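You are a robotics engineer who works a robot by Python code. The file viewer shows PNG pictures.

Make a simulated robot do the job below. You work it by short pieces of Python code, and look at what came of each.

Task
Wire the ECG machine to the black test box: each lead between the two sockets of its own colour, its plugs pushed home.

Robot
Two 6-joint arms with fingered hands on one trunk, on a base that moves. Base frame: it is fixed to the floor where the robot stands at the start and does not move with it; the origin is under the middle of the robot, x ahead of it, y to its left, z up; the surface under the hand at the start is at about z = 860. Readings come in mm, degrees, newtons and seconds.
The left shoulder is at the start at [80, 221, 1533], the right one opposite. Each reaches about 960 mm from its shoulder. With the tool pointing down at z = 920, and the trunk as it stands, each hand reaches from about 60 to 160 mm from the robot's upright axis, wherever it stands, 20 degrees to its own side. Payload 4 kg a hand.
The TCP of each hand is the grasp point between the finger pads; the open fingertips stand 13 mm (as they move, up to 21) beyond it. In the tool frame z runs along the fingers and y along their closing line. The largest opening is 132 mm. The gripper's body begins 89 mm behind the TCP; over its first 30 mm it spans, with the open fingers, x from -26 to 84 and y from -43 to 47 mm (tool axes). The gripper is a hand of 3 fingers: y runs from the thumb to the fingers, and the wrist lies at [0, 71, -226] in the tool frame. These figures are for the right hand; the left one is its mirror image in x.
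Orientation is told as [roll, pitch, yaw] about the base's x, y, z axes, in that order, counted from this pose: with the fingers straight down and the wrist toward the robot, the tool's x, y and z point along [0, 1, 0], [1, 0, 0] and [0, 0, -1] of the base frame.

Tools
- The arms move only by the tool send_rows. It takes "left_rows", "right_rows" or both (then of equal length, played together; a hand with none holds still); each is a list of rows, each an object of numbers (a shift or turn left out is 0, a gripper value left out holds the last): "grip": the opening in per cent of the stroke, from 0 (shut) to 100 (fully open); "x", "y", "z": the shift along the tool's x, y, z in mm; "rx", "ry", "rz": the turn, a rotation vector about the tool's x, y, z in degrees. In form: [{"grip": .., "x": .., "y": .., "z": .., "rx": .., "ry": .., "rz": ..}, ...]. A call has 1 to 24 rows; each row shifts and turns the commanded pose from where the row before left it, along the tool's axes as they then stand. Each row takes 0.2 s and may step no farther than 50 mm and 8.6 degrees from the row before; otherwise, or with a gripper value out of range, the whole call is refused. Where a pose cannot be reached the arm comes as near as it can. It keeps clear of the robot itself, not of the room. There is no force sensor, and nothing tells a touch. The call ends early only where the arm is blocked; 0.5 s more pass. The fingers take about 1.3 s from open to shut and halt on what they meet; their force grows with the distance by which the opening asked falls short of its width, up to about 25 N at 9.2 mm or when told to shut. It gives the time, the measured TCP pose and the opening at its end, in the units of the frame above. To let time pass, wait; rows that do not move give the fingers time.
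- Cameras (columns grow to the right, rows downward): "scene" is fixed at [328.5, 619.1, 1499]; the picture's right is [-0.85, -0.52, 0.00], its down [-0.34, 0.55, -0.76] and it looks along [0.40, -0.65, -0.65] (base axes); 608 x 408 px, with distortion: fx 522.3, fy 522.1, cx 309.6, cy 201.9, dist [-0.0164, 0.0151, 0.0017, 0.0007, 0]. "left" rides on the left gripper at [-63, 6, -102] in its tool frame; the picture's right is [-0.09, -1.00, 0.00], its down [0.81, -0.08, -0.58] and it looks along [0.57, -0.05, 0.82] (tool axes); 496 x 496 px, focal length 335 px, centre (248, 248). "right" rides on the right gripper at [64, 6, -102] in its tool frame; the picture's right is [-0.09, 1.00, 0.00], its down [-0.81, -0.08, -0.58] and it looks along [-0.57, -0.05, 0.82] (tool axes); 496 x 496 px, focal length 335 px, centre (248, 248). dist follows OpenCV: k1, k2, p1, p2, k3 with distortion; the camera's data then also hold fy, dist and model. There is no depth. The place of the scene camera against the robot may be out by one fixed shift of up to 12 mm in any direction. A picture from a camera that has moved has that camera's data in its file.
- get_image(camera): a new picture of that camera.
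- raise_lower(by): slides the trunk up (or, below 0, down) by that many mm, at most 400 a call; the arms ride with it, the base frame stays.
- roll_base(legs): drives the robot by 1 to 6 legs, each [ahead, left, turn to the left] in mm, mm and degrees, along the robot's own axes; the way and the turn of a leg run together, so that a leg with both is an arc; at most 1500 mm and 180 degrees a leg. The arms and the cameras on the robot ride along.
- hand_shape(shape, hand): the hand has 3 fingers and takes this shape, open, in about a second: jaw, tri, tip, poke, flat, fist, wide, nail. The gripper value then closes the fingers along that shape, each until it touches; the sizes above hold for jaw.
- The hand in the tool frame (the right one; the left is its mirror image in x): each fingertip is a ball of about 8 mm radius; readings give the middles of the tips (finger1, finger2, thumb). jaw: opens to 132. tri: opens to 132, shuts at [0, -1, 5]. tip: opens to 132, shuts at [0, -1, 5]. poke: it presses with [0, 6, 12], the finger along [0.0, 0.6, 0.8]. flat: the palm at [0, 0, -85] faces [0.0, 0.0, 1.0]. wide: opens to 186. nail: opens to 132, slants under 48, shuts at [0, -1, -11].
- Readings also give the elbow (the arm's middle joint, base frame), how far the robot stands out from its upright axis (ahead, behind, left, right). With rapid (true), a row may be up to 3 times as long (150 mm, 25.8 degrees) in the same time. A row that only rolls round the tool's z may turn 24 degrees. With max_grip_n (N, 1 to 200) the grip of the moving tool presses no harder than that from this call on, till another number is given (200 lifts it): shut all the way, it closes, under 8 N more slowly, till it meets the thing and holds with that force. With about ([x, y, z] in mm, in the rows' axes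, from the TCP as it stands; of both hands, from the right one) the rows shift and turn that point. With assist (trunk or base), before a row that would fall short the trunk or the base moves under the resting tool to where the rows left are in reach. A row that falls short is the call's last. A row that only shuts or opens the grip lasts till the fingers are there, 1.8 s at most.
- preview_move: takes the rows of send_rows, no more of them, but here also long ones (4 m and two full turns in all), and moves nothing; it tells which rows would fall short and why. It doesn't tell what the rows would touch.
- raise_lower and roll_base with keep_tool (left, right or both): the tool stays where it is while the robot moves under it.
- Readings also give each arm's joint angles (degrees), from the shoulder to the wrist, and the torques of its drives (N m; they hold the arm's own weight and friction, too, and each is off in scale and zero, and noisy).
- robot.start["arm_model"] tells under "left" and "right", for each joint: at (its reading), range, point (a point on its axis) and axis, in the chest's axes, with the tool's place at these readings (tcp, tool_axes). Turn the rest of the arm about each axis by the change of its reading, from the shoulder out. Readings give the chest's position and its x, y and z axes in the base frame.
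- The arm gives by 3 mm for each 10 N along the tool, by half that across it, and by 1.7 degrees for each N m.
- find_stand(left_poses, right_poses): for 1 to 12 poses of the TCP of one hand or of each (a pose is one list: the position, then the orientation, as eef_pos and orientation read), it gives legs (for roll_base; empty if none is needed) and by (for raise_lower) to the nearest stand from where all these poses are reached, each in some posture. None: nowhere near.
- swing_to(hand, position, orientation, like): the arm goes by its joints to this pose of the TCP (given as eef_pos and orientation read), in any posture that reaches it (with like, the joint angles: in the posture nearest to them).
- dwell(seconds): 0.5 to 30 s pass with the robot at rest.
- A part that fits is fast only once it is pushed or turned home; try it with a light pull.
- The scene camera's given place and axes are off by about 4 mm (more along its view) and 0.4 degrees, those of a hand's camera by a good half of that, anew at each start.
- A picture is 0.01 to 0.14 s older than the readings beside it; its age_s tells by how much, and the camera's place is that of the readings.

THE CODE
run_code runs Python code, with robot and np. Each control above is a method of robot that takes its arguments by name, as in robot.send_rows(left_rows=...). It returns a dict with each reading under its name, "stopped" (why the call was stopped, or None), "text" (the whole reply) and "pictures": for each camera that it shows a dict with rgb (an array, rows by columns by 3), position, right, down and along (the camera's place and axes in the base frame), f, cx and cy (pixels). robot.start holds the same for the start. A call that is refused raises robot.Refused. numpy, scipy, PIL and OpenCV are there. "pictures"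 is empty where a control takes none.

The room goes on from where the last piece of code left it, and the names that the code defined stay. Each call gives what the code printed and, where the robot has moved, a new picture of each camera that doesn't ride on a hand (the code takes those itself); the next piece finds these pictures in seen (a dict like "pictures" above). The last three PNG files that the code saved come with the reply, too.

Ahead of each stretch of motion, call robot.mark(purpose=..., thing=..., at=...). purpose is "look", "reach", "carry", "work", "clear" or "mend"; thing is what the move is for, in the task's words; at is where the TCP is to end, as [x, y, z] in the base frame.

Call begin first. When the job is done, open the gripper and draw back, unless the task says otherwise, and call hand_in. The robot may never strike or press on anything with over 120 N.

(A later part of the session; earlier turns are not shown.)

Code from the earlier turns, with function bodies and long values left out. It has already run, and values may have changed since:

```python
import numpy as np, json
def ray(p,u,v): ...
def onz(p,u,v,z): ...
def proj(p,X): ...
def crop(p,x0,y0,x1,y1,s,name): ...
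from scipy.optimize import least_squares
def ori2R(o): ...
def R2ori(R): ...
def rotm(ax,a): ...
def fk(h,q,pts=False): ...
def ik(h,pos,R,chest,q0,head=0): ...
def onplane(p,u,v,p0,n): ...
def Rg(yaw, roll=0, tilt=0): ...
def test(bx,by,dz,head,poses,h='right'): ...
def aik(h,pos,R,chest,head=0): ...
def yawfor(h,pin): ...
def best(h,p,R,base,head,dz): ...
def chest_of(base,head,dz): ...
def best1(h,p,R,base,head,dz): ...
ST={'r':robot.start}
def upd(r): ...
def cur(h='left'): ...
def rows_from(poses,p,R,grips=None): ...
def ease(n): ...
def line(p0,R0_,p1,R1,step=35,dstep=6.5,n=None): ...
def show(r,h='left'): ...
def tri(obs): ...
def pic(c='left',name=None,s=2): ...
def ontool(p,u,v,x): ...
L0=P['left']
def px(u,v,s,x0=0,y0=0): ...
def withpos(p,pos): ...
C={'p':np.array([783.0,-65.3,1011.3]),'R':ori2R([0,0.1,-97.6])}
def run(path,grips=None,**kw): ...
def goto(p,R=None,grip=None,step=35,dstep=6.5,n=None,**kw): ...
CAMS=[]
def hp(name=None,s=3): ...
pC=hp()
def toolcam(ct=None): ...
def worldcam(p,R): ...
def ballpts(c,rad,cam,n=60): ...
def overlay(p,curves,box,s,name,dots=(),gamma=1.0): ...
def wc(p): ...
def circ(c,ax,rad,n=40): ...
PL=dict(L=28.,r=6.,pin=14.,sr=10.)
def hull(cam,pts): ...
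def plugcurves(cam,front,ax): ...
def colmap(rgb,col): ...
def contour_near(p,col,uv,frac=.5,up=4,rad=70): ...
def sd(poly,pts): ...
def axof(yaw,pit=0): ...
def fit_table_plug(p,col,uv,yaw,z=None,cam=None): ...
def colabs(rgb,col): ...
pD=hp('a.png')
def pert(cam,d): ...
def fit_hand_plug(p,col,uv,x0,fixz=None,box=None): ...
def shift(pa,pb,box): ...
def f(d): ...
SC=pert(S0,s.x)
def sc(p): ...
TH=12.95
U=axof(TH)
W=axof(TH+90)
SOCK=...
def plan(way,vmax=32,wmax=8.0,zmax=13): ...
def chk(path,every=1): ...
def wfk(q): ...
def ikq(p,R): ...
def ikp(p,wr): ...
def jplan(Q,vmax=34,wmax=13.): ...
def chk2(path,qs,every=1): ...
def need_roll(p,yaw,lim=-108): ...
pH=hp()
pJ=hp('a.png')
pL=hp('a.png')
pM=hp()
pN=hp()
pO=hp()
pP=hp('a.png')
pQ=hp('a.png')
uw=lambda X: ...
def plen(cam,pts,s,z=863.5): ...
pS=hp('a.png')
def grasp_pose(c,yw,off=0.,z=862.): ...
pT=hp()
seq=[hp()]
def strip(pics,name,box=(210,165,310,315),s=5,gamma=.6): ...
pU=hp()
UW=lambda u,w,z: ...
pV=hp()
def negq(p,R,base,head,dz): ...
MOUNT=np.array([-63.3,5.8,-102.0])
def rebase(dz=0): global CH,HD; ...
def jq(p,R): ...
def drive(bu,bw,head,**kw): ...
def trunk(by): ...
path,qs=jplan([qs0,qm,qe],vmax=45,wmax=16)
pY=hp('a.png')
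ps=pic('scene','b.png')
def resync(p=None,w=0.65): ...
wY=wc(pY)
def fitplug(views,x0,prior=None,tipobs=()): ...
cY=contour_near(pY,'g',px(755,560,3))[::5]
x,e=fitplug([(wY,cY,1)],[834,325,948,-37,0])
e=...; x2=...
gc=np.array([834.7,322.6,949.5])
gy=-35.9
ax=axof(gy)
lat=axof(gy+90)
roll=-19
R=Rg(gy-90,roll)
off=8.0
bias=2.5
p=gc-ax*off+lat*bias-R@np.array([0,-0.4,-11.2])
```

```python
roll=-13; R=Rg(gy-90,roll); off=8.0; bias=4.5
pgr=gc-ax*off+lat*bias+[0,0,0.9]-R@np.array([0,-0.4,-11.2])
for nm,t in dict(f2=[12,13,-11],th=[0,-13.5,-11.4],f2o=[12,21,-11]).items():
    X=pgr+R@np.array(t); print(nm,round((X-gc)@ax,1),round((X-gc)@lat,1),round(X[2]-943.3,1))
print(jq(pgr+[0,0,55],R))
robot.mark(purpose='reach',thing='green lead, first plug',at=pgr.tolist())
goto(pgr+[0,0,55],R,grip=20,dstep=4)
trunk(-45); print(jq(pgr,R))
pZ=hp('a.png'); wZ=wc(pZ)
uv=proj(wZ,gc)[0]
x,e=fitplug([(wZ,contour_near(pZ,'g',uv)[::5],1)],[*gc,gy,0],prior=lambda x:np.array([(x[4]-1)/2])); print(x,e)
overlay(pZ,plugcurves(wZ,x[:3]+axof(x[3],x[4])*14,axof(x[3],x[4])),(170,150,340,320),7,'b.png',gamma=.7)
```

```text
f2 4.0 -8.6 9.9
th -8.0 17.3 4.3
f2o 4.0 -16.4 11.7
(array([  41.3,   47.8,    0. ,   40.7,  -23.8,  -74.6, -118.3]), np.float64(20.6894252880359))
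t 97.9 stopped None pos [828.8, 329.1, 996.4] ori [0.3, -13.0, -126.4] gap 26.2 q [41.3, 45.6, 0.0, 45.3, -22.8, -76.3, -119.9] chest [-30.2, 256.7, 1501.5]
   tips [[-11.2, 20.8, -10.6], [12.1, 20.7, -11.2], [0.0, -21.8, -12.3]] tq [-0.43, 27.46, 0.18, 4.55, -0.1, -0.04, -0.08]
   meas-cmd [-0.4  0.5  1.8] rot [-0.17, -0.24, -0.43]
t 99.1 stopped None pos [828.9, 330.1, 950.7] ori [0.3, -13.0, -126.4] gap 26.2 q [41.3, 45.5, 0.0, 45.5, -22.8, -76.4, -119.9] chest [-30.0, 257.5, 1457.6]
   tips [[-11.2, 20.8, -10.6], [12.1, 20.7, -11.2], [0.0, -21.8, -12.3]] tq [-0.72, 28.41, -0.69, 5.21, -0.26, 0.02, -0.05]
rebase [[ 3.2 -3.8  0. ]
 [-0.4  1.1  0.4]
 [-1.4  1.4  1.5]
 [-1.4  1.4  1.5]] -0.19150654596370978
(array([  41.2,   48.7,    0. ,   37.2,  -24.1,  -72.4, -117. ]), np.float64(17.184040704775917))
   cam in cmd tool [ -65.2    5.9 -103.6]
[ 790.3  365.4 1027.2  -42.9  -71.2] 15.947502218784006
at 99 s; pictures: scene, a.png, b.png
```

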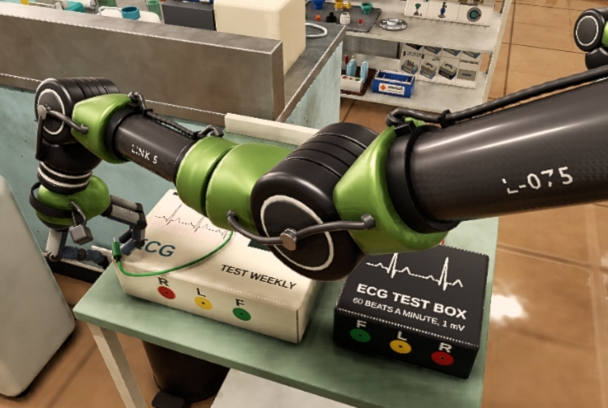

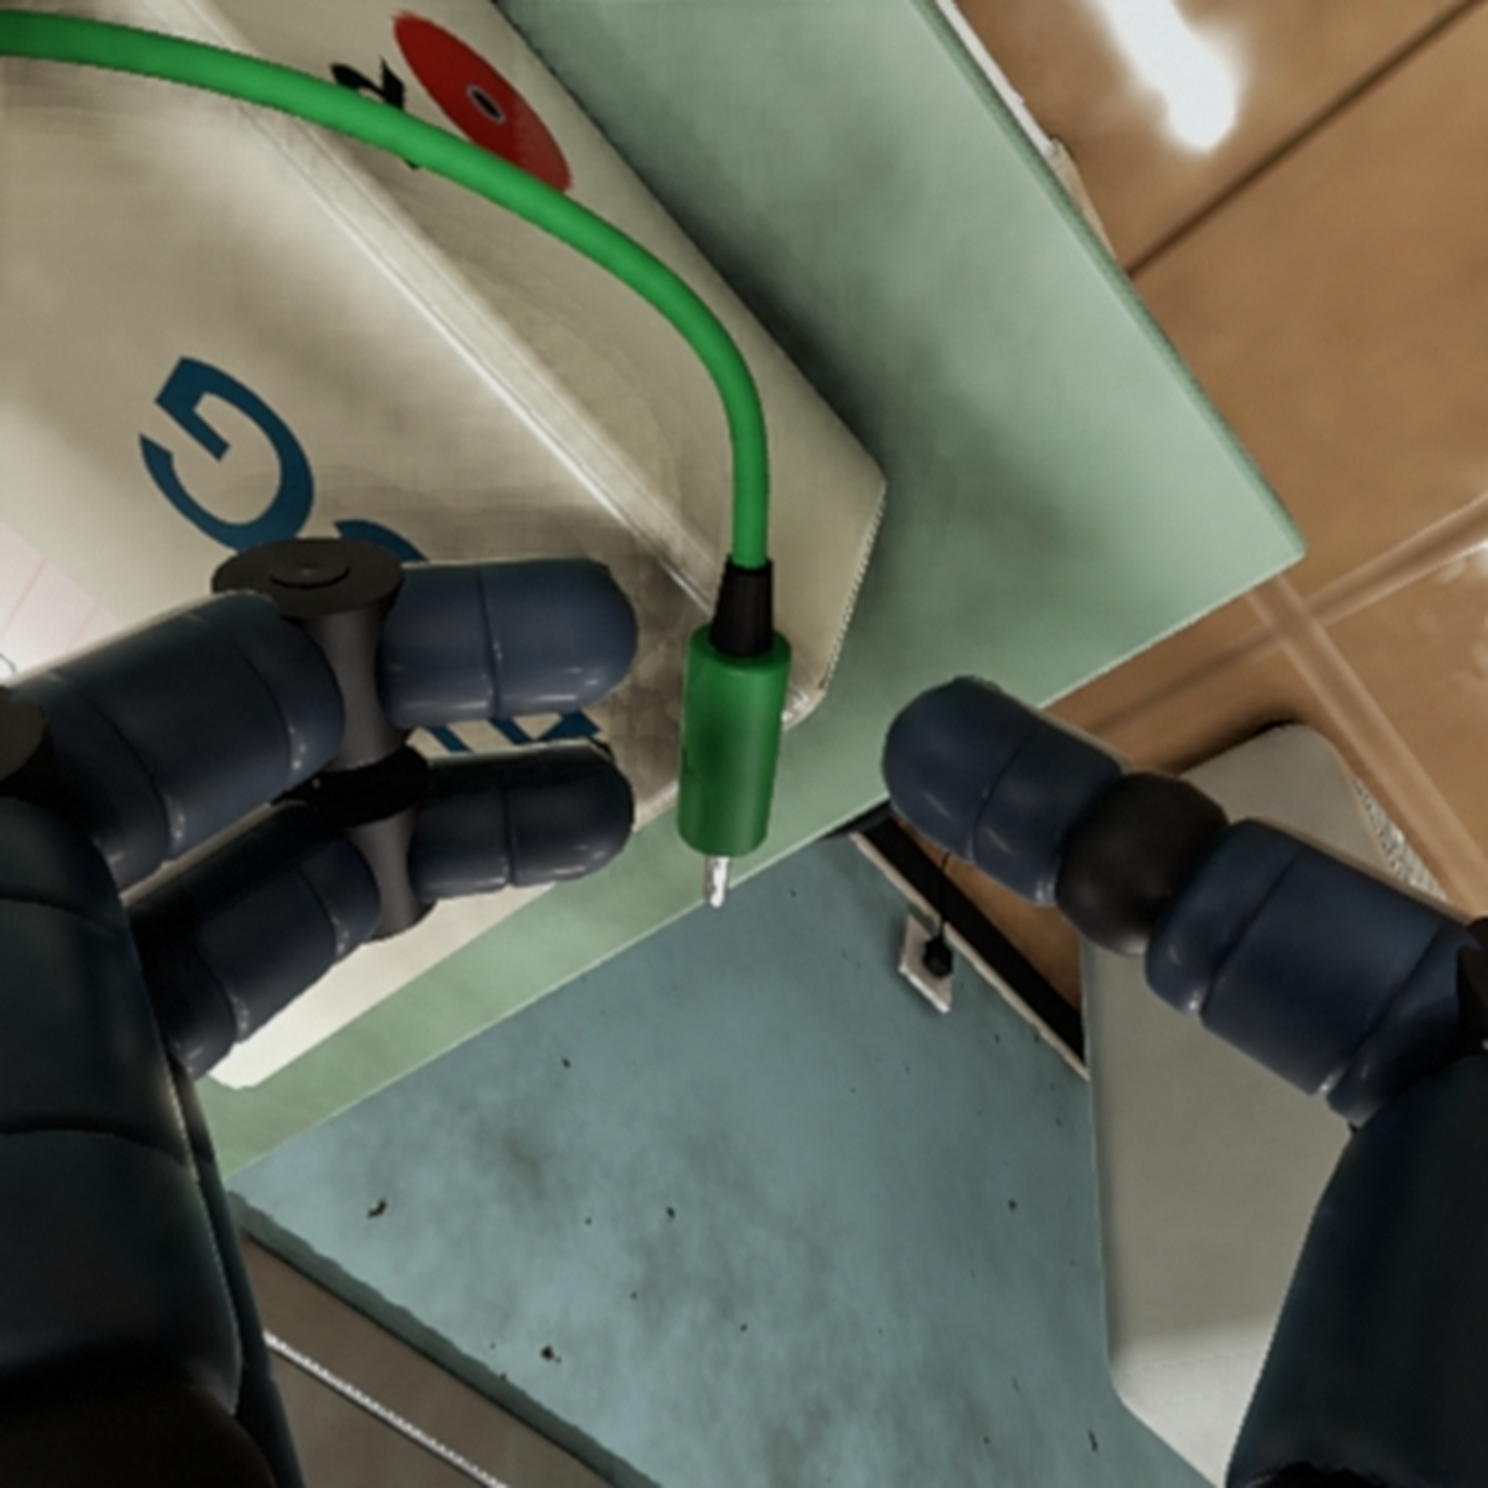

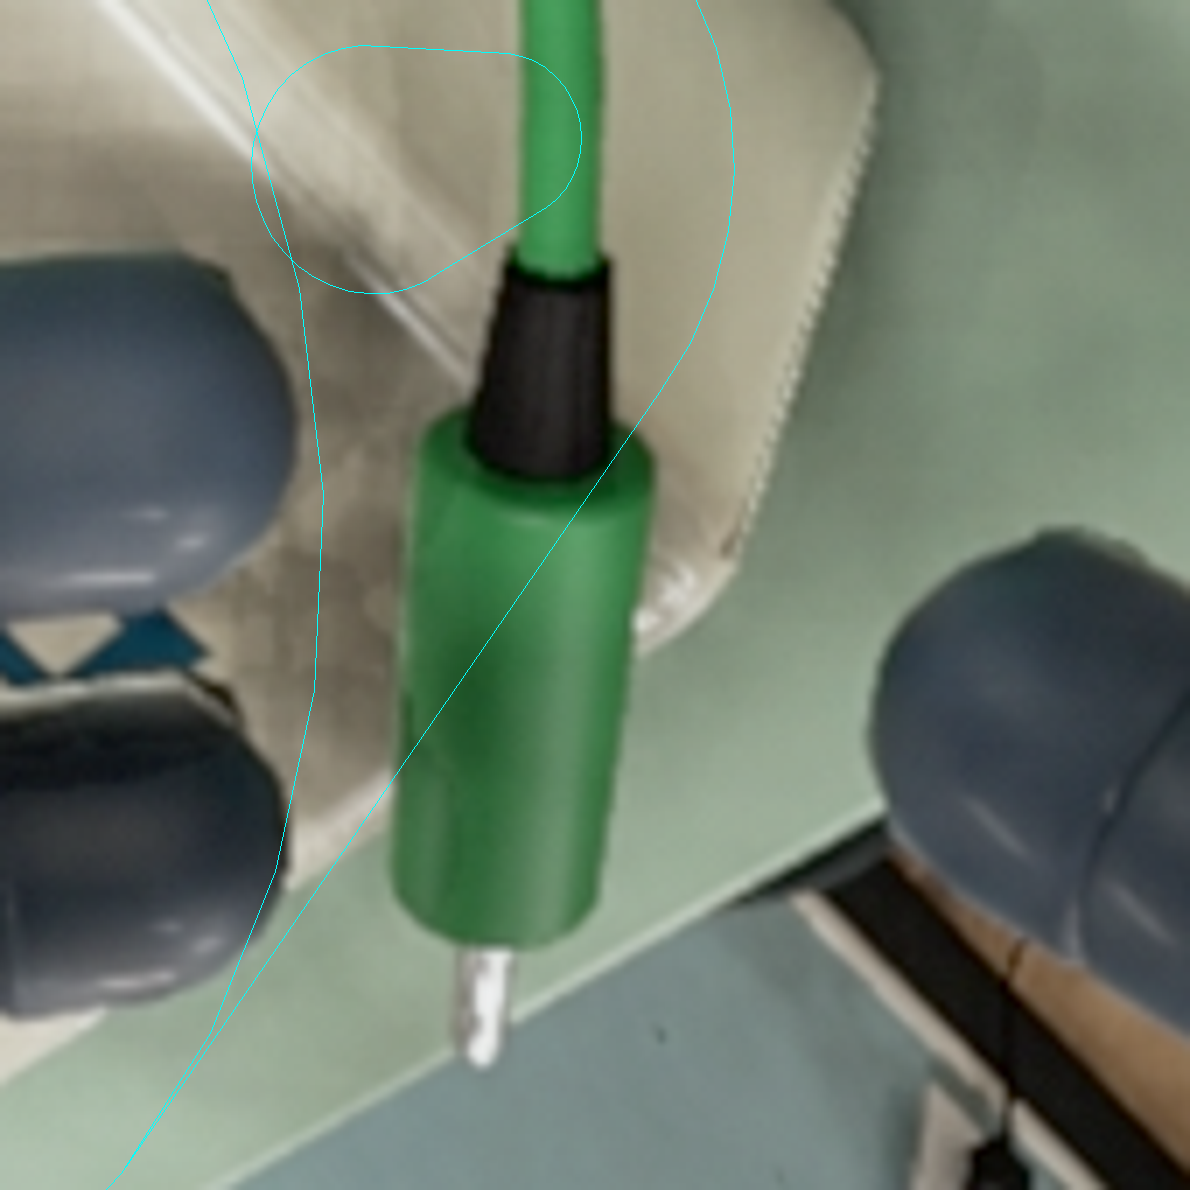

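```python
from scipy.ndimage import map_coordinates
def chroma(rgb,col):
    a=rgb.astype(float)+6; s=a.sum(-1); R_,G_,B_=a[...,0]/s,a[...,1]/s,a[...,2]/s
    return dict(r=R_-(G_+B_)/2,y=(R_+G_)/2-B_,g=G_-(R_+B_)/2)[col]
def resample(poly,step):
    d=np.linalg.norm(np.diff(poly,axis=0),axis=1); s=np.r_[0,np.cumsum(d)]; t=np.arange(0,s[-1],step)
    f=lambda t:np.c_[np.interp(t%s[-1],s,poly[:,0]),np.interp(t%s[-1],s,poly[:,1])]
    P_=f(t); T=f(t+.7)-f(t-.7); N=np.c_[T[:,1],-T[:,0]]; N/=np.linalg.norm(N,axis=1)[:,None]+1e-9
    N*=np.sign(((P_-P_.mean(0))*N).sum(1))[:,None]; return P_,N
def edgepts(p,poly,col,rng=5,mask=None,step=2.0):
    """half-way point between inner and outer colour along each normal"""
    img=p['rgb'].astype(float); ch=chroma(p['rgb'],col); P_,N=resample(poly.astype(float),step); out=[]
    t=np.arange(-rng-3,rng+3.01,.25)
    for q,n in zip(P_,N):
        xy=q+t[:,None]*n; co=[xy[:,1],xy[:,0]]
        c=map_coordinates(ch,co,order=1,mode='nearest'); pr=np.stack([map_coordinates(img[...,k],co,order=1,mode='nearest') for k in range(3)],1)
        g=(c[:-8]-c[8:])[8:-8]; i=g.argmax()+12
        if g.max()<.06: continue
        a,b=pr[i-9],pr[i+9]
        if b.mean()<62 and b[2]>=b[1]-2: continue      # a finger or the black collar
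        w=(pr[i-9:i+10]-a)@(b-a)/((b-a)@(b-a)+1e-6); j=np.argmax(w>.5)
        if j==0: continue
        tt=t[i-9+j-1]+.25*(.5-w[j-1])/(w[j]-w[j-1]); e=q+tt*n
        if mask is None or mask(e): out.append(e)
    return np.array(out)
def bodyhull(cam,x):
    ax=axof(x[3],x[4]); fr=x[:3]+ax*14
    return hull(cam,np.vstack([circ(fr,ax,PL['r']),circ(fr-ax*PL['L'],ax,PL['r'])]))
def fit_edges(p,cam,col,x0,prior=None,tipobs=(),mask=None,rngs=(9,3)):
    x=np.array(x0,float)
    for rng in rngs:
        E=edgepts(p,bodyhull(cam,x),col,rng,mask); x,e=fitplug([(cam,E,1)],x,prior,tipobs)
    return x,e,E
def plugov(p,cam,x,name,E=(),box=(170,150,340,320),s=7):
    ax=axof(x[3],x[4]); overlay(p,plugcurves(cam,x[:3]+ax*14,ax),box,s,name,dots=E,gamma=.7)
pri=lambda x:np.array([(x[4]-0.5)/1.5])
x,e,E=fit_edges(pZ,wZ,'g',[*gc,gy,0],pri); print(x,e,len(E))
x,e,E=fit_edges(pZ,wZ,'g',x,pri,tipobs=[(wZ,np.array(px(482,1064,7,170,150)),13.5,3),(wZ,np.array(px(558,262,7,170,150)),-38,3)],rngs=(3,)); print(x,e,len(E))
print('tool',C['R'].T@(x[:3]-C['p']))
xx,e,_=fit_edges(pY,wY,'g',[*gc,gy,0],pri); print('earlier view',xx,e)
plugov(pZ,wZ,x,'a.png',E)
```

```text
[834.4 321.9 947.3 -36.1   0.4] 0.13131131797197093 92
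[834.4 321.9 947.2 -36.    0.6] 0.14102058192284517 92
tool [9.8 2.  2.9]
earlier view [833.7 323.  951.5 -35.7  -6.6] 0.08922556324918349
at 99 s; pictures: a.png
```

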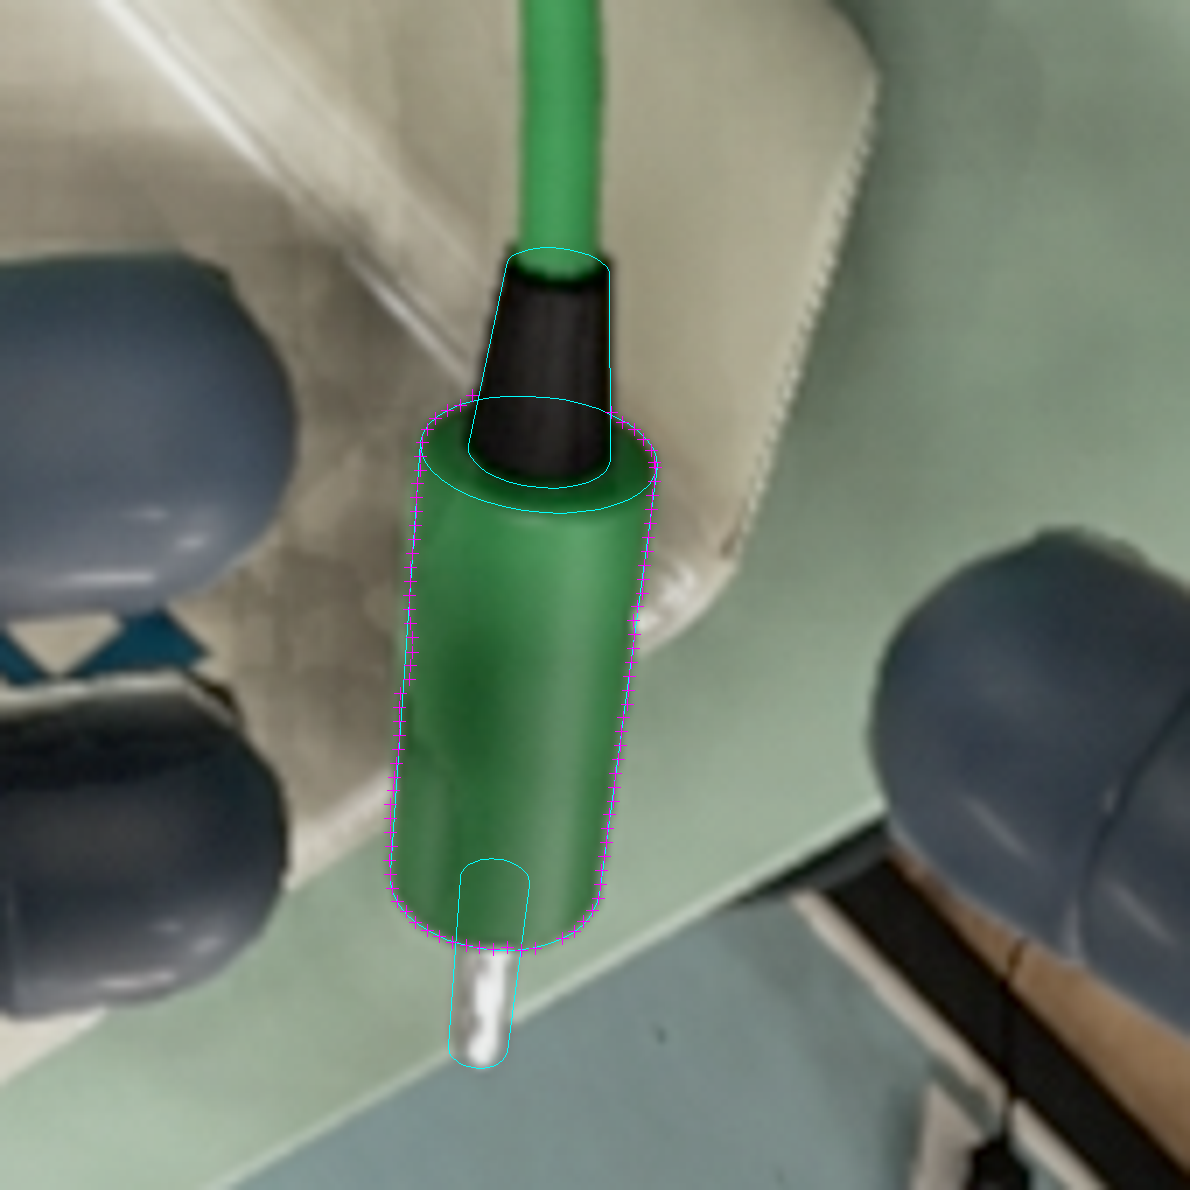

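```python
tc=toolcam()
def handfit(p,col,x0=(9,-1,-9.5,0,0),prior=None,tipobs=(),mask=None,rngs=(7,3)):
    return fit_edges(p,toolcam(),col,x0,prior or (lambda x:np.array([x[4]/2])),tipobs,mask,rngs)
print('on table, nails down',handfit(pU,'g',prior=lambda x:np.array([x[4]/.3]))[:2],handfit(pM,'r',(1,0,-9,0,0),prior=lambda x:np.array([x[4]/.3]))[:2])
gc=x[:3]; gy=x[3]; ax=axof(gy); lat=axof(gy+90); R=Rg(gy-90,-13)
pgr=gc-ax*8.5+lat*4.0+[0,0,0.9]-R@np.array([0,-0.4,-11.2]); print(pgr-C['p'],jq(pgr,R))
goto(pgr,R,n=3)
p1=hp()
run([(C['p'],C['R'])],[0],max_grip_n=5)
p2=hp(); strip([p1,p2],'a.png',box=(190,165,330,335),s=5)
```

```text
on table, nails down (array([11.2, -0.5, -7.5, -1.7,  0. ]), np.float64(0.34136305248831456)) (array([ 1. ,  0.4, -8.8,  0.9,  0. ]), np.float64(0.2567781408965571))
[  0.2  -2.  -12.3] (array([  41.1,   48.5,    0. ,   37.2,  -24.1,  -72.2, -116.9]), np.float64(17.18076431323064))
t 100.2 stopped None pos [829.7, 328.6, 938.8] ori [0.3, -13.0, -126.4] gap 26.2 q [41.1, 46.1, 0.0, 42.5, -23.1, -74.1, -118.8] chest [-29.5, 257.2, 1457.6]
   tips [[-11.2, 20.8, -10.6], [12.1, 20.7, -11.2], [0.0, -21.8, -12.3]] tq [-0.68, 26.52, -0.78, 4.47, -0.19, -0.14, -0.14]
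   meas-cmd [1.6 0.9 1.5] rot [-0.17, -0.24, -0.35]
   cam in cmd tool [ -64.2    6.1 -103.6]
t 101.4 stopped None pos [828.7, 326.8, 940.7] ori [0.3, -13.0, -126.4] gap 8.1 q [41.1, 46.1, 0.0, 42.5, -23.1, -74.2, -118.8] chest [-30.6, 255.2, 1457.7]
   tips [[-12.6, 8.8, -10.7], [12.0, 9.0, -10.8], [-0.2, -16.0, -12.0]] tq [0.48, 25.71, -0.54, 4.23, -0.35, 0.09, -0.06]
   meas-cmd [ 0.6 -0.9  3.4] rot [-0.17, -0.24, -0.35]
   cam in cmd tool [ -65.     6.1 -104.7]
at 101 s; pictures: scene, a.png
```

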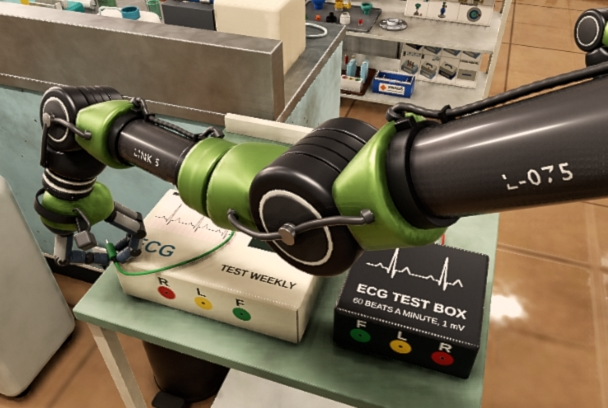

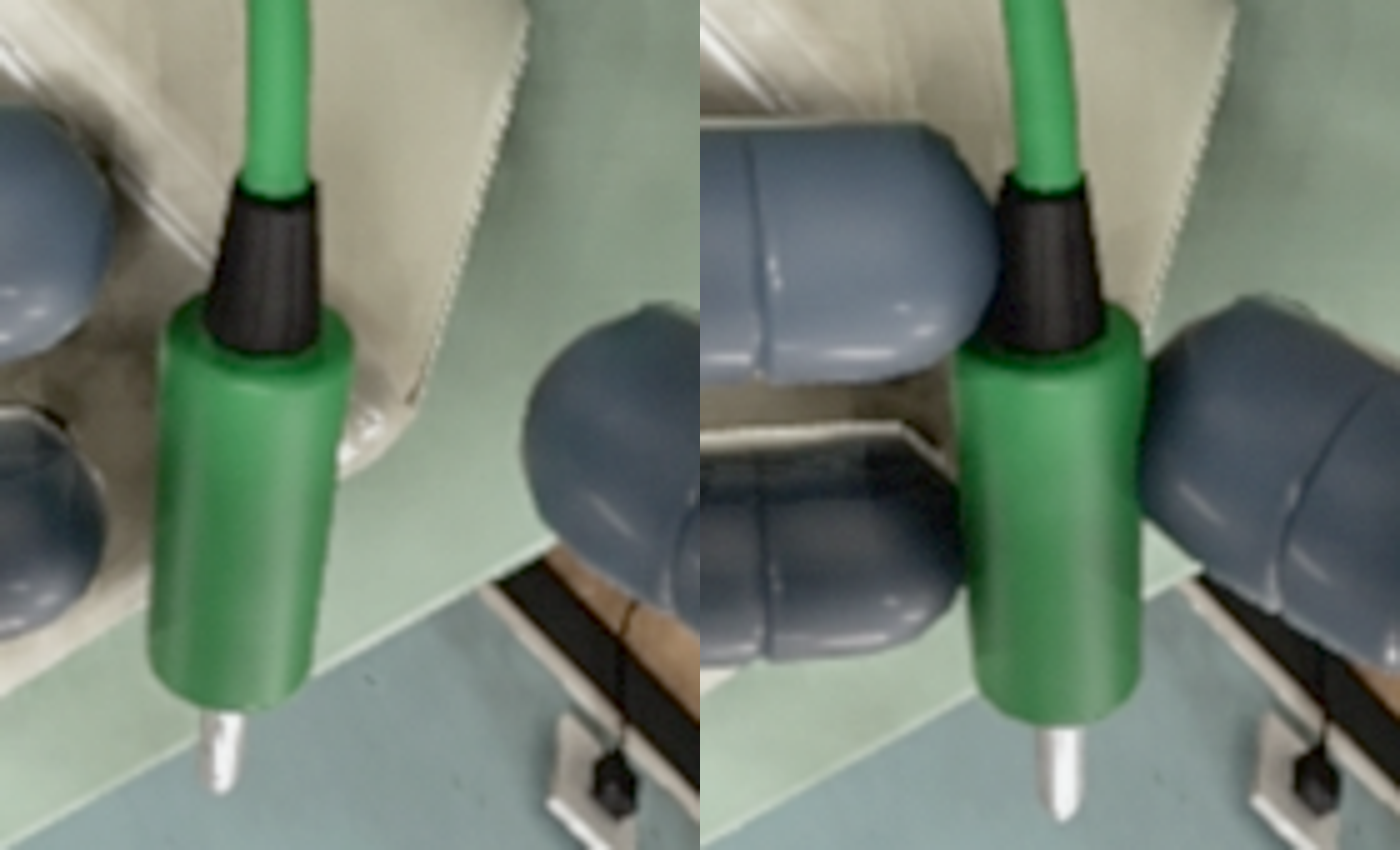

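```python
robot.mark(purpose='carry',thing='green lead, first plug to the ECG F socket',at=(SOCK['eF']+W*25).tolist())
p0=C['p'].copy()
run([(p0+[0,0,z],C['R']) for z in (6,14,22,30)])
p3=hp()
x,e,E=handfit(p3,'g',(9,-3,-11,-6,0)); print(x,e,len(E)); print('before',handfit(p2,'g',(9,-4,-11,-8,0))[:2])
plugov(p3,tc,x,'a.png',E,box=(190,165,330,335))
```

```text
t 102.8 stopped None pos [827.9, 327.7, 967.7] ori [0.3, -13.0, -126.4] gap 8.0 q [41.1, 45.1, 0.0, 49.1, -22.6, -79.4, -121.0] chest [-30.0, 256.5, 1456.2]
   tips [[-12.2, 9.4, -11.5], [11.8, 10.0, -10.9], [0.5, -14.1, -11.7]] tq [0.26, 26.6, -0.17, 5.17, -0.13, -0.11, -0.05]
   meas-cmd [-0.2 -0.   0.4] rot [-0.17, -0.24, -0.35]
   cam in cmd tool [ -65.     5.3 -102.4]
[  6.6  -2.8 -13.6  -6.5   0.3] 0.11626627509959832 61
before (array([  6.6,  -3.5, -12.9,  -7.9,   0.2]), np.float64(0.1255462889632325))
at 103 s; pictures: scene, a.png
```

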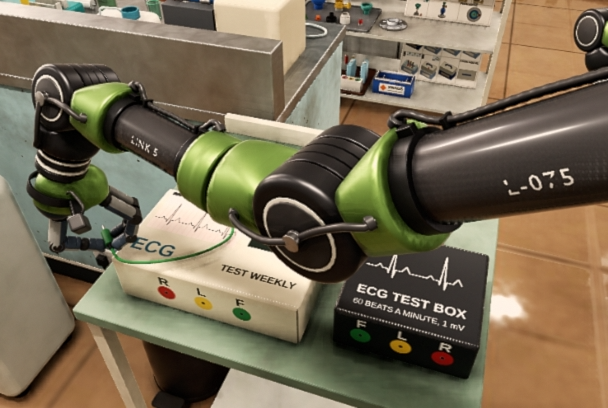

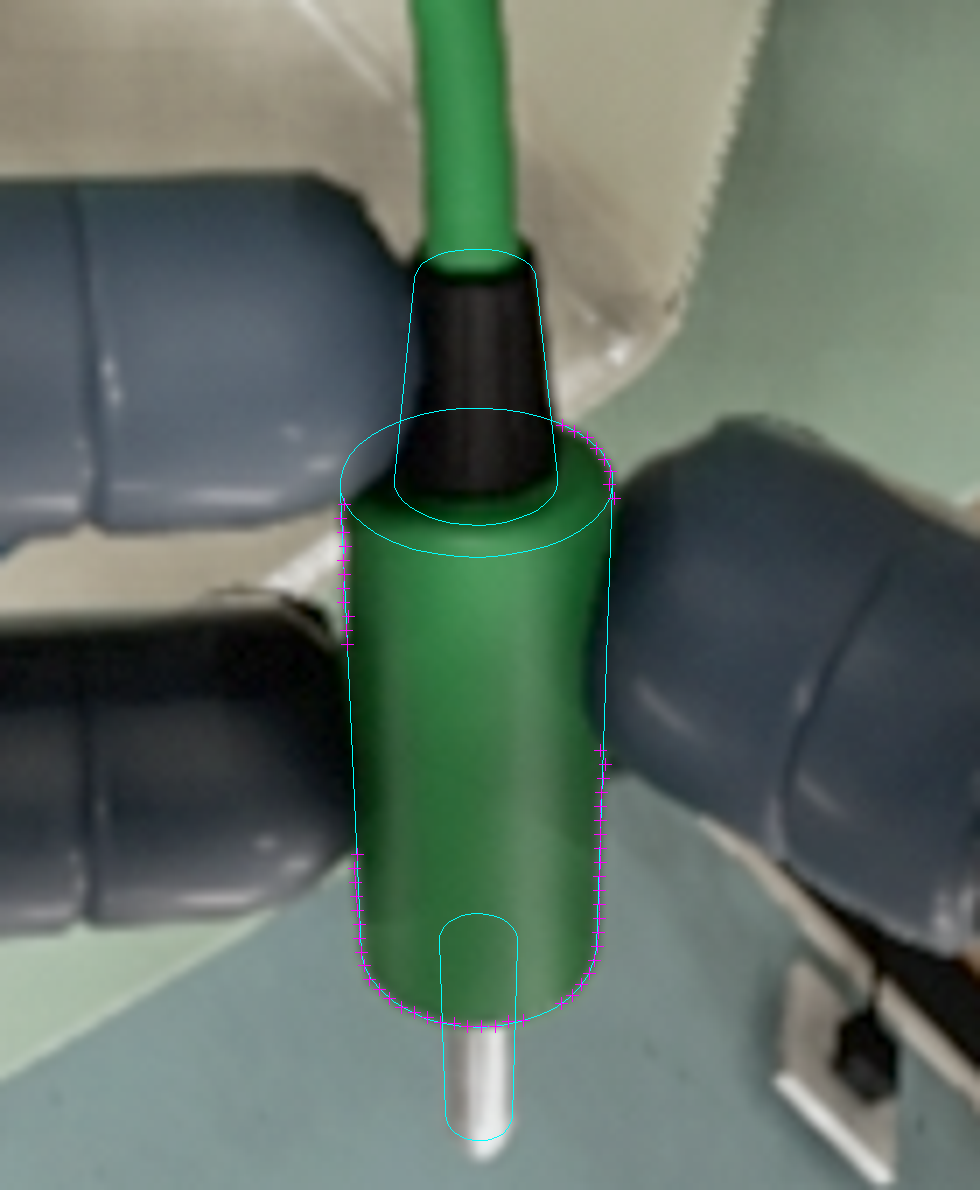

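```python
tob=[(tc,np.array(px(483,1158,7,190,165)),13.5,4),(tc,np.array(px(475,258,7,190,165)),-38,3)]
x,e,E=handfit(p3,'g',(9,-3,-11,-6,-4),prior=lambda x:np.array([x[4]/10]),tipobs=tob); print(x,e,len(E))
plugov(p3,tc,x,'a.png',E,box=(190,165,330,335))
tob=[(tc,np.array(px(524,1114,7,170,165)),13.5,4),(tc,np.array(px(600,290,7,170,165)),-38,3)]
print('table ref',handfit(pU,'g',prior=lambda x:np.array([x[4]/10]),tipobs=tob)[:2])
ps=pic('scene')
Xw=C['p']+C['R']@x[:3]; axw=C['R']@axof(x[3],x[4]); print(axw)
overlay(ps,plugcurves(SC,Xw+axw*14,axw),(70,195,160,285),12,'b.png',gamma=.8)
```

```text
[  6.7  -2.8 -13.1  -6.6  -2.9] 0.13098914358651273 62
table ref (array([ 9.7, -0.2, -9.7, -2.1,  4.5]), np.float64(0.2688989261967705))
[ 0.9 -0.5  0. ]
at 103 s; pictures: a.png, b.png
```

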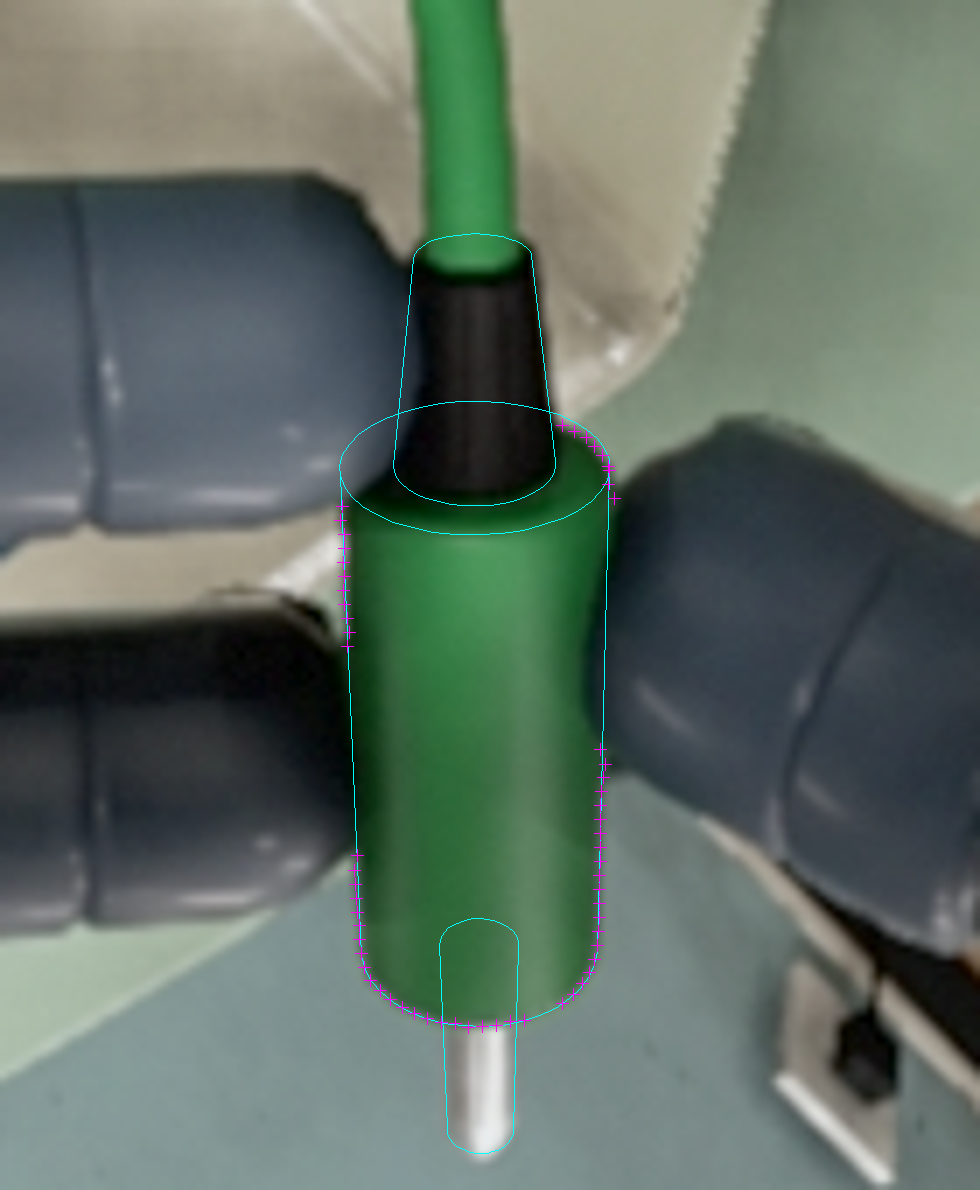

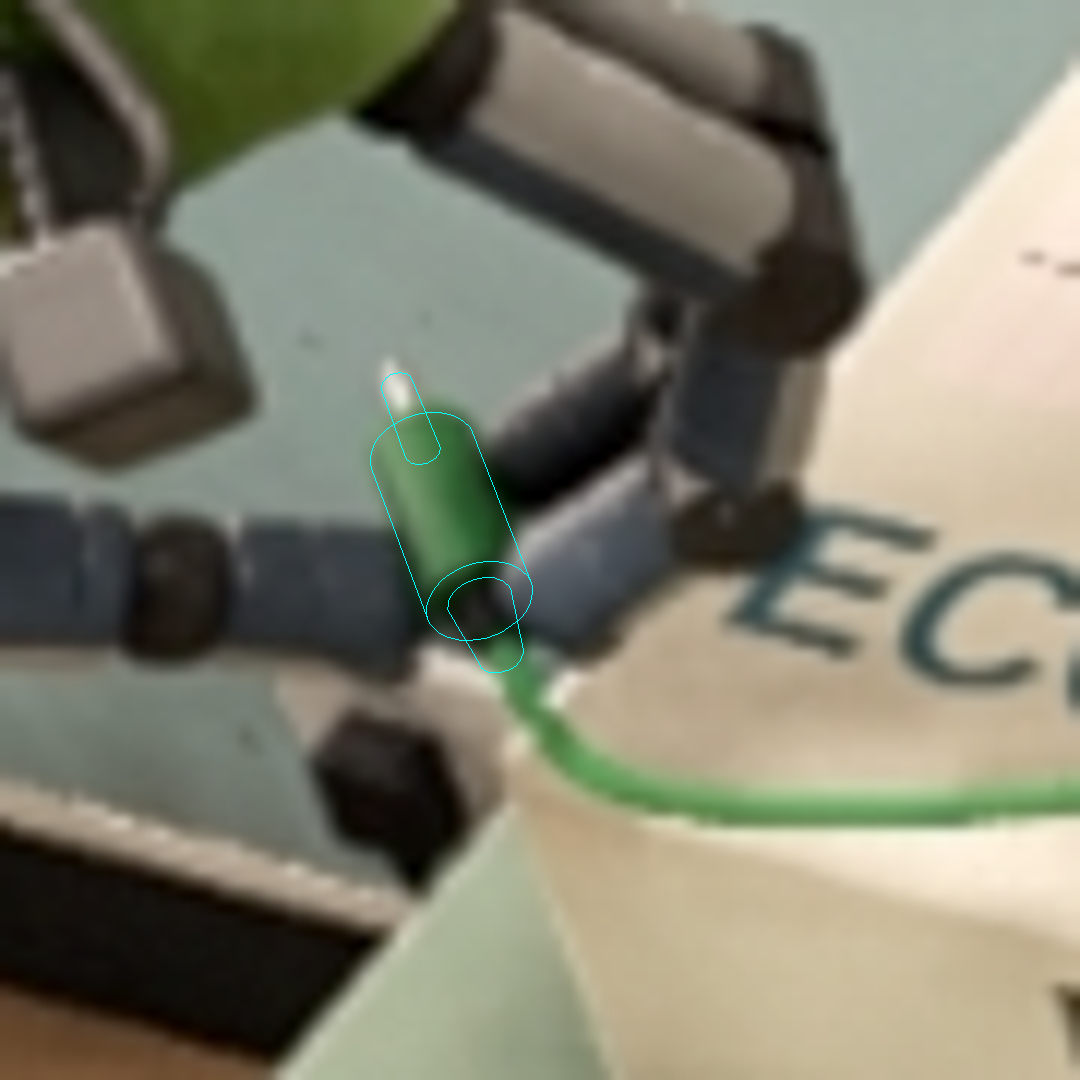

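```python
MK=dict(A=[-38.,2.1],B=[-28.,3.6],F=[0.,6.0])
def markpts(cam,x):
    ax=axof(x[3],x[4]); fr=x[:3]+ax*14; up=cam['position']-fr; up-=ax*(up@ax); up/=np.linalg.norm(up)
    return {k:fr+ax*s+up*r for k,(s,r) in MK.items()},ax
def find_marks(p,cam,x,col,rng=6):
    M,ax=markpts(cam,x); img=p['rgb'].astype(float); ca=colabs(p['rgb'],col); out={}
    for k,X in M.items():
        q=proj(cam,X)[0]; d=proj(cam,X+ax)[0]-q; d/=np.linalg.norm(d); n=np.array([-d[1],d[0]])
        t=np.arange(-rng-3,rng+3.01,.25); src=ca if k=='F' else img.max(-1)
        pr=np.mean([map_coordinates(src,[(q+o*n)[1]+t*d[1],(q+o*n)[0]+t*d[0]],order=1) for o in (-1.5,0,1.5)],0)
        sg=1 if k=='B' else -1
        g=(sg*(pr[8:]-pr[:-8]))[4:-4]; i=g.argmax()+8
        a,b=pr[i-8],pr[i+8]; w=(pr[i-8:i+9]-a)/(b-a); j=np.argmax(w>.5)
        tt=t[i-8+j-1]+.25*(.5-w[j-1])/(w[j]-w[j-1]); out[k]=(q+tt*d,d)
    return out
def sidefit(p,cam,col,x0,prior=None,use='ABF',rngs=(7,3),mask=None):
    x=np.array(x0,float)
    for rng in rngs:
        E=edgepts(p,bodyhull(cam,x),col,rng,mask,step=1.5)
        ax=axof(x[3],x[4]); a=proj(cam,x[:3]-ax*12)[0]; b=proj(cam,x[:3]+ax*13)[0]; tt=(E-a)@(b-a)/((b-a)@(b-a)); E=E[(tt>0)&(tt<1)]
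        mk=find_marks(p,cam,x,col,rng+1)
        def f(x):
            M,_=markpts(cam,x); ax=axof(x[3],x[4]); r=[]
            for e in E_rays:
                pass
            nn=np.cross(E_rays,ax); nn/=np.linalg.norm(nn,axis=1)[:,None]
            r=(np.abs(nn@(x[:3]-cam['position']))-PL['r'])*335/np.linalg.norm(x[:3]-cam['position'])
            m=[4*(proj(cam,M[k])[0]-mk[k][0])@mk[k][1] for k in use]
            return np.r_[r,m,[] if prior is None else prior(x)]
        E_rays=np.array([ray(cam,*e)[1] for e in E])
        s=least_squares(f,x,loss='soft_l1',f_scale=.4,jac=lambda x:np.array([(f(x+e*.02)-f(x-e*.02))/.04 for e in np.eye(5)]).T,max_nfev=30); x=s.x
    return x,np.round(s.fun[len(E):len(E)+len(use)]/4,2),np.vstack([E]+[mk[k][0][None] for k in use]),mk
views=[('pC',pC,'r',(7,2,42,0,0)),('pD',pD,'r',(7,0,9,0,0)),('pL',pL,'r',(1,0,-4,0,0)),('pM',pM,'r',(1,0,-9,0,0)),('pS',pS,'g',(0,-1.4,12.5,0,0)),('pU',pU,'g',(9.5,0,-9,-1,0)),('pZ',pZ,'g',(9.8,2,2.9,0,0)),('p1',p1,'g',(8.5,3,-10,0,0))]
for nm,q,col,x0 in views:
    x,res,E,mk=sidefit(q,tc,col,x0,prior=lambda x:np.array([x[4]*30]),use='F')
    M,ax=markpts(tc,x); ds=[]
    for k in 'AB':
        a=proj(tc,M[k])[0]; b=proj(tc,M[k]+ax)[0]; ds.append(round(float((mk[k][0]-a)@(b-a)/((b-a)@(b-a))),2))
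    print(nm,x,ds,len(E))
```

```text
pC [ 7.9  1.  43.4 -0.7  0. ] [0.3, 0.72] 65
pD [ 7.2 -1.4  9.9  0.   0. ] [0.29, 1.28] 73
pL [-0.9  0.5 -5.9  0.2  0. ] [1.1, 0.99] 84
pM [ -0.8   0.7 -10.8   0.8   0. ] [0.76, 0.59] 65
pS [-1.4 -1.1 10.9  0.1  0. ] [0.71, 1.71] 78
pU [ 9.7 -0.3 -9.2 -2.2  0. ] [-0.07, 1.65] 76
pZ [ 9.3  2.   2.5  0.3 -0. ] [-0.58, 1.48] 74
p1 [  6.9   3.7 -11.8   0.   -0. ] [-0.03, 1.91] 79
at 103 s; pictures: none, as the robot has not moved
```

```python
MK=dict(A=[-37.7,2.1],B=[-26.7,3.6],F=[0.,6.0])
for nm,q in (('p2',p2),('p3',p3)):
    x,res,E,mk=sidefit(q,tc,'g',(7,-3,-12,-6.5,-3)); print(nm,x,res,len(E))
for nm,q,col,x0 in (('pV',pV,'g',(9,-1,-9,-3,0)),('pT',pT,'g',(0,0,-9,0,0)),('end of dwell',seq[-1],'g',(0,0,-9,0,0)),('pN',pN,'r',(0,0,-9,0,0)),('pO',pO,'r',(0,0,-9,0,0)),('pP',pP,'r',(0,0,-8,0,0)),('pH',pH,'r',(8,-1,8,-3,0))):
    print(nm,*sidefit(q,tc,col,x0)[:2])
RR=13.55
def ringpoly(cam,c,n,r=None): return proj(cam,circ(np.array(c,float),n,r or RR,48))
def fit_ring(p,cam,col,c0,n,mask=None,rngs=(14,4,2),r=None):
    c=np.array(c0,float)
    for rng in rngs:
        E=edgepts(p,ringpoly(cam,c,n,r),col,rng,mask,step=2.); rs=np.array([ray(cam,*e)[1] for e in E]); o=cam['position']
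        def f(x):
            X=o+rs*((x-o)@n/(rs@n))[:,None]; return np.r_[(np.linalg.norm(X-x,axis=1)-(r or RR))*2.2,(x-c0)@n*(1.0 if rng>5 else .05)]
        s=least_squares(f,c,loss='cauchy',f_scale=.4); c=s.x
    return c,np.median(abs(s.fun)),E
for q in (pJ,pQ):
    c,e,E=fit_ring(q,wc(q),'r',SOCK['eR'],W); print(c,uw(c),e,len(E))
c,e,E=fit_ring(pZ,wZ,'r',SOCK['eR'],W); print(c,uw(c),e,len(E))
```

```text
p2 [  5.4  -3.4 -13.5  -7.5  -2.9] [ 0.1 -2.1  0. ] 52
p3 [  5.3  -2.6 -14.2  -6.2  -2.9] [ 0.1 -1.7  0. ] 45
pV [11.5 -1.8 -5.4 -5.1 -5.2] [ 0.1 -2.5  0. ]
pT [ -0.8  -0.3 -11.6  -0.6   2.2] [ 0.1 -0.6  0. ]
end of dwell [ 2.1 -0.8 -6.8  0.2 -5.7] [-0.2  1.9 -0. ]
pN [ 0.  -1.  -9.6  1.6 -0.4] [-0.2  2.8 -0. ]
pO [ 1.2 -1.1 -7.9  0.6 -1.9] [-0.1  2.4 -0. ]
pP [  4.5  -1.7  -2.2   3.1 -18.4] [-0.4  0.1  0. ]
pH [ 9.9 -1.1  9.5 -3.7 -8. ] [ 3.6 -2.2 -0. ]
[754.2 317.1 900.6] (806.0, 140.0) 0.23578057191074678 64
[753.9 319.4 901.6] (806.3, 142.3) 0.20865631763497527 50
[754.5 316.6 899.1] (806.3, 139.5) 0.3041979910704548 86
at 103 s; pictures: none, as the robot has not moved
```

```python
HP=np.array([6.2,-2.7,-13.2,-6.4,-3.0])
def ins_pose(S_,gap,hp_=None,du=0,dz=0,tilt=0):
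    hp_=HP if hp_ is None else hp_
    R=Rg(TH-180+hp_[3],0,tilt); tip=hp_[:3]+28*axof(hp_[3],hp_[4])
    return S_+W*gap+U*du+[0,0,dz]-R@tip,R
SOCK['eF']=UW(685.7,140,900); SOCK['eL']=UW(745.9,140,900); SOCK['eR']=UW(806.1,140,900)
ph,Rh=ins_pose(SOCK['eF'],15); yw=TH-180+HP[3]; print(ph,uw(ph),jq(ph,Rh))
way=[(C['p'],-126,-13),(UW(830,160,1000),-138,-9),(UW(740,190,995),-160,-3),(UW(690,198,945),-171,0),(ph,yw,0)]
path=plan(way,vmax=30,wmax=7); print(len(path),[round(jq(*x)[1]) for x in path])
run(path)
p4=hp('a.png'); ps=pic('scene','b.png')
```

```text
[623.9 337.8 885.3] (683.7, 189.4) (array([  40.6,   -0.1,    0. ,  101.6,   -8.3,  -62.1, -167.3]), np.float64(4.705920527379703))
12 [31, 32, 29, 29, 23, 17, 11, 7, 5, 4, 4, 5]
t 106.4 stopped None pos [625.2, 337.1, 886.2] ori [0.2, 0.4, -173.2] gap 7.9 q [40.9, -0.9, 0.0, 102.3, -7.6, -61.5, -167.9] chest [-31.5, 258.2, 1456.9]
   tips [[-12.2, 9.4, -11.5], [11.8, 10.0, -10.9], [0.5, -14.1, -11.7]] tq [-0.04, 11.77, -0.51, 4.85, 0.11, 0.11, -0.06]
   meas-cmd [ 1.3 -0.7  0.9] rot [-0.15, -0.42, 0.25]
   cam in cmd tool [ -64.1    7.2 -101.9]
at 106 s; pictures: scene, a.png, b.png
```

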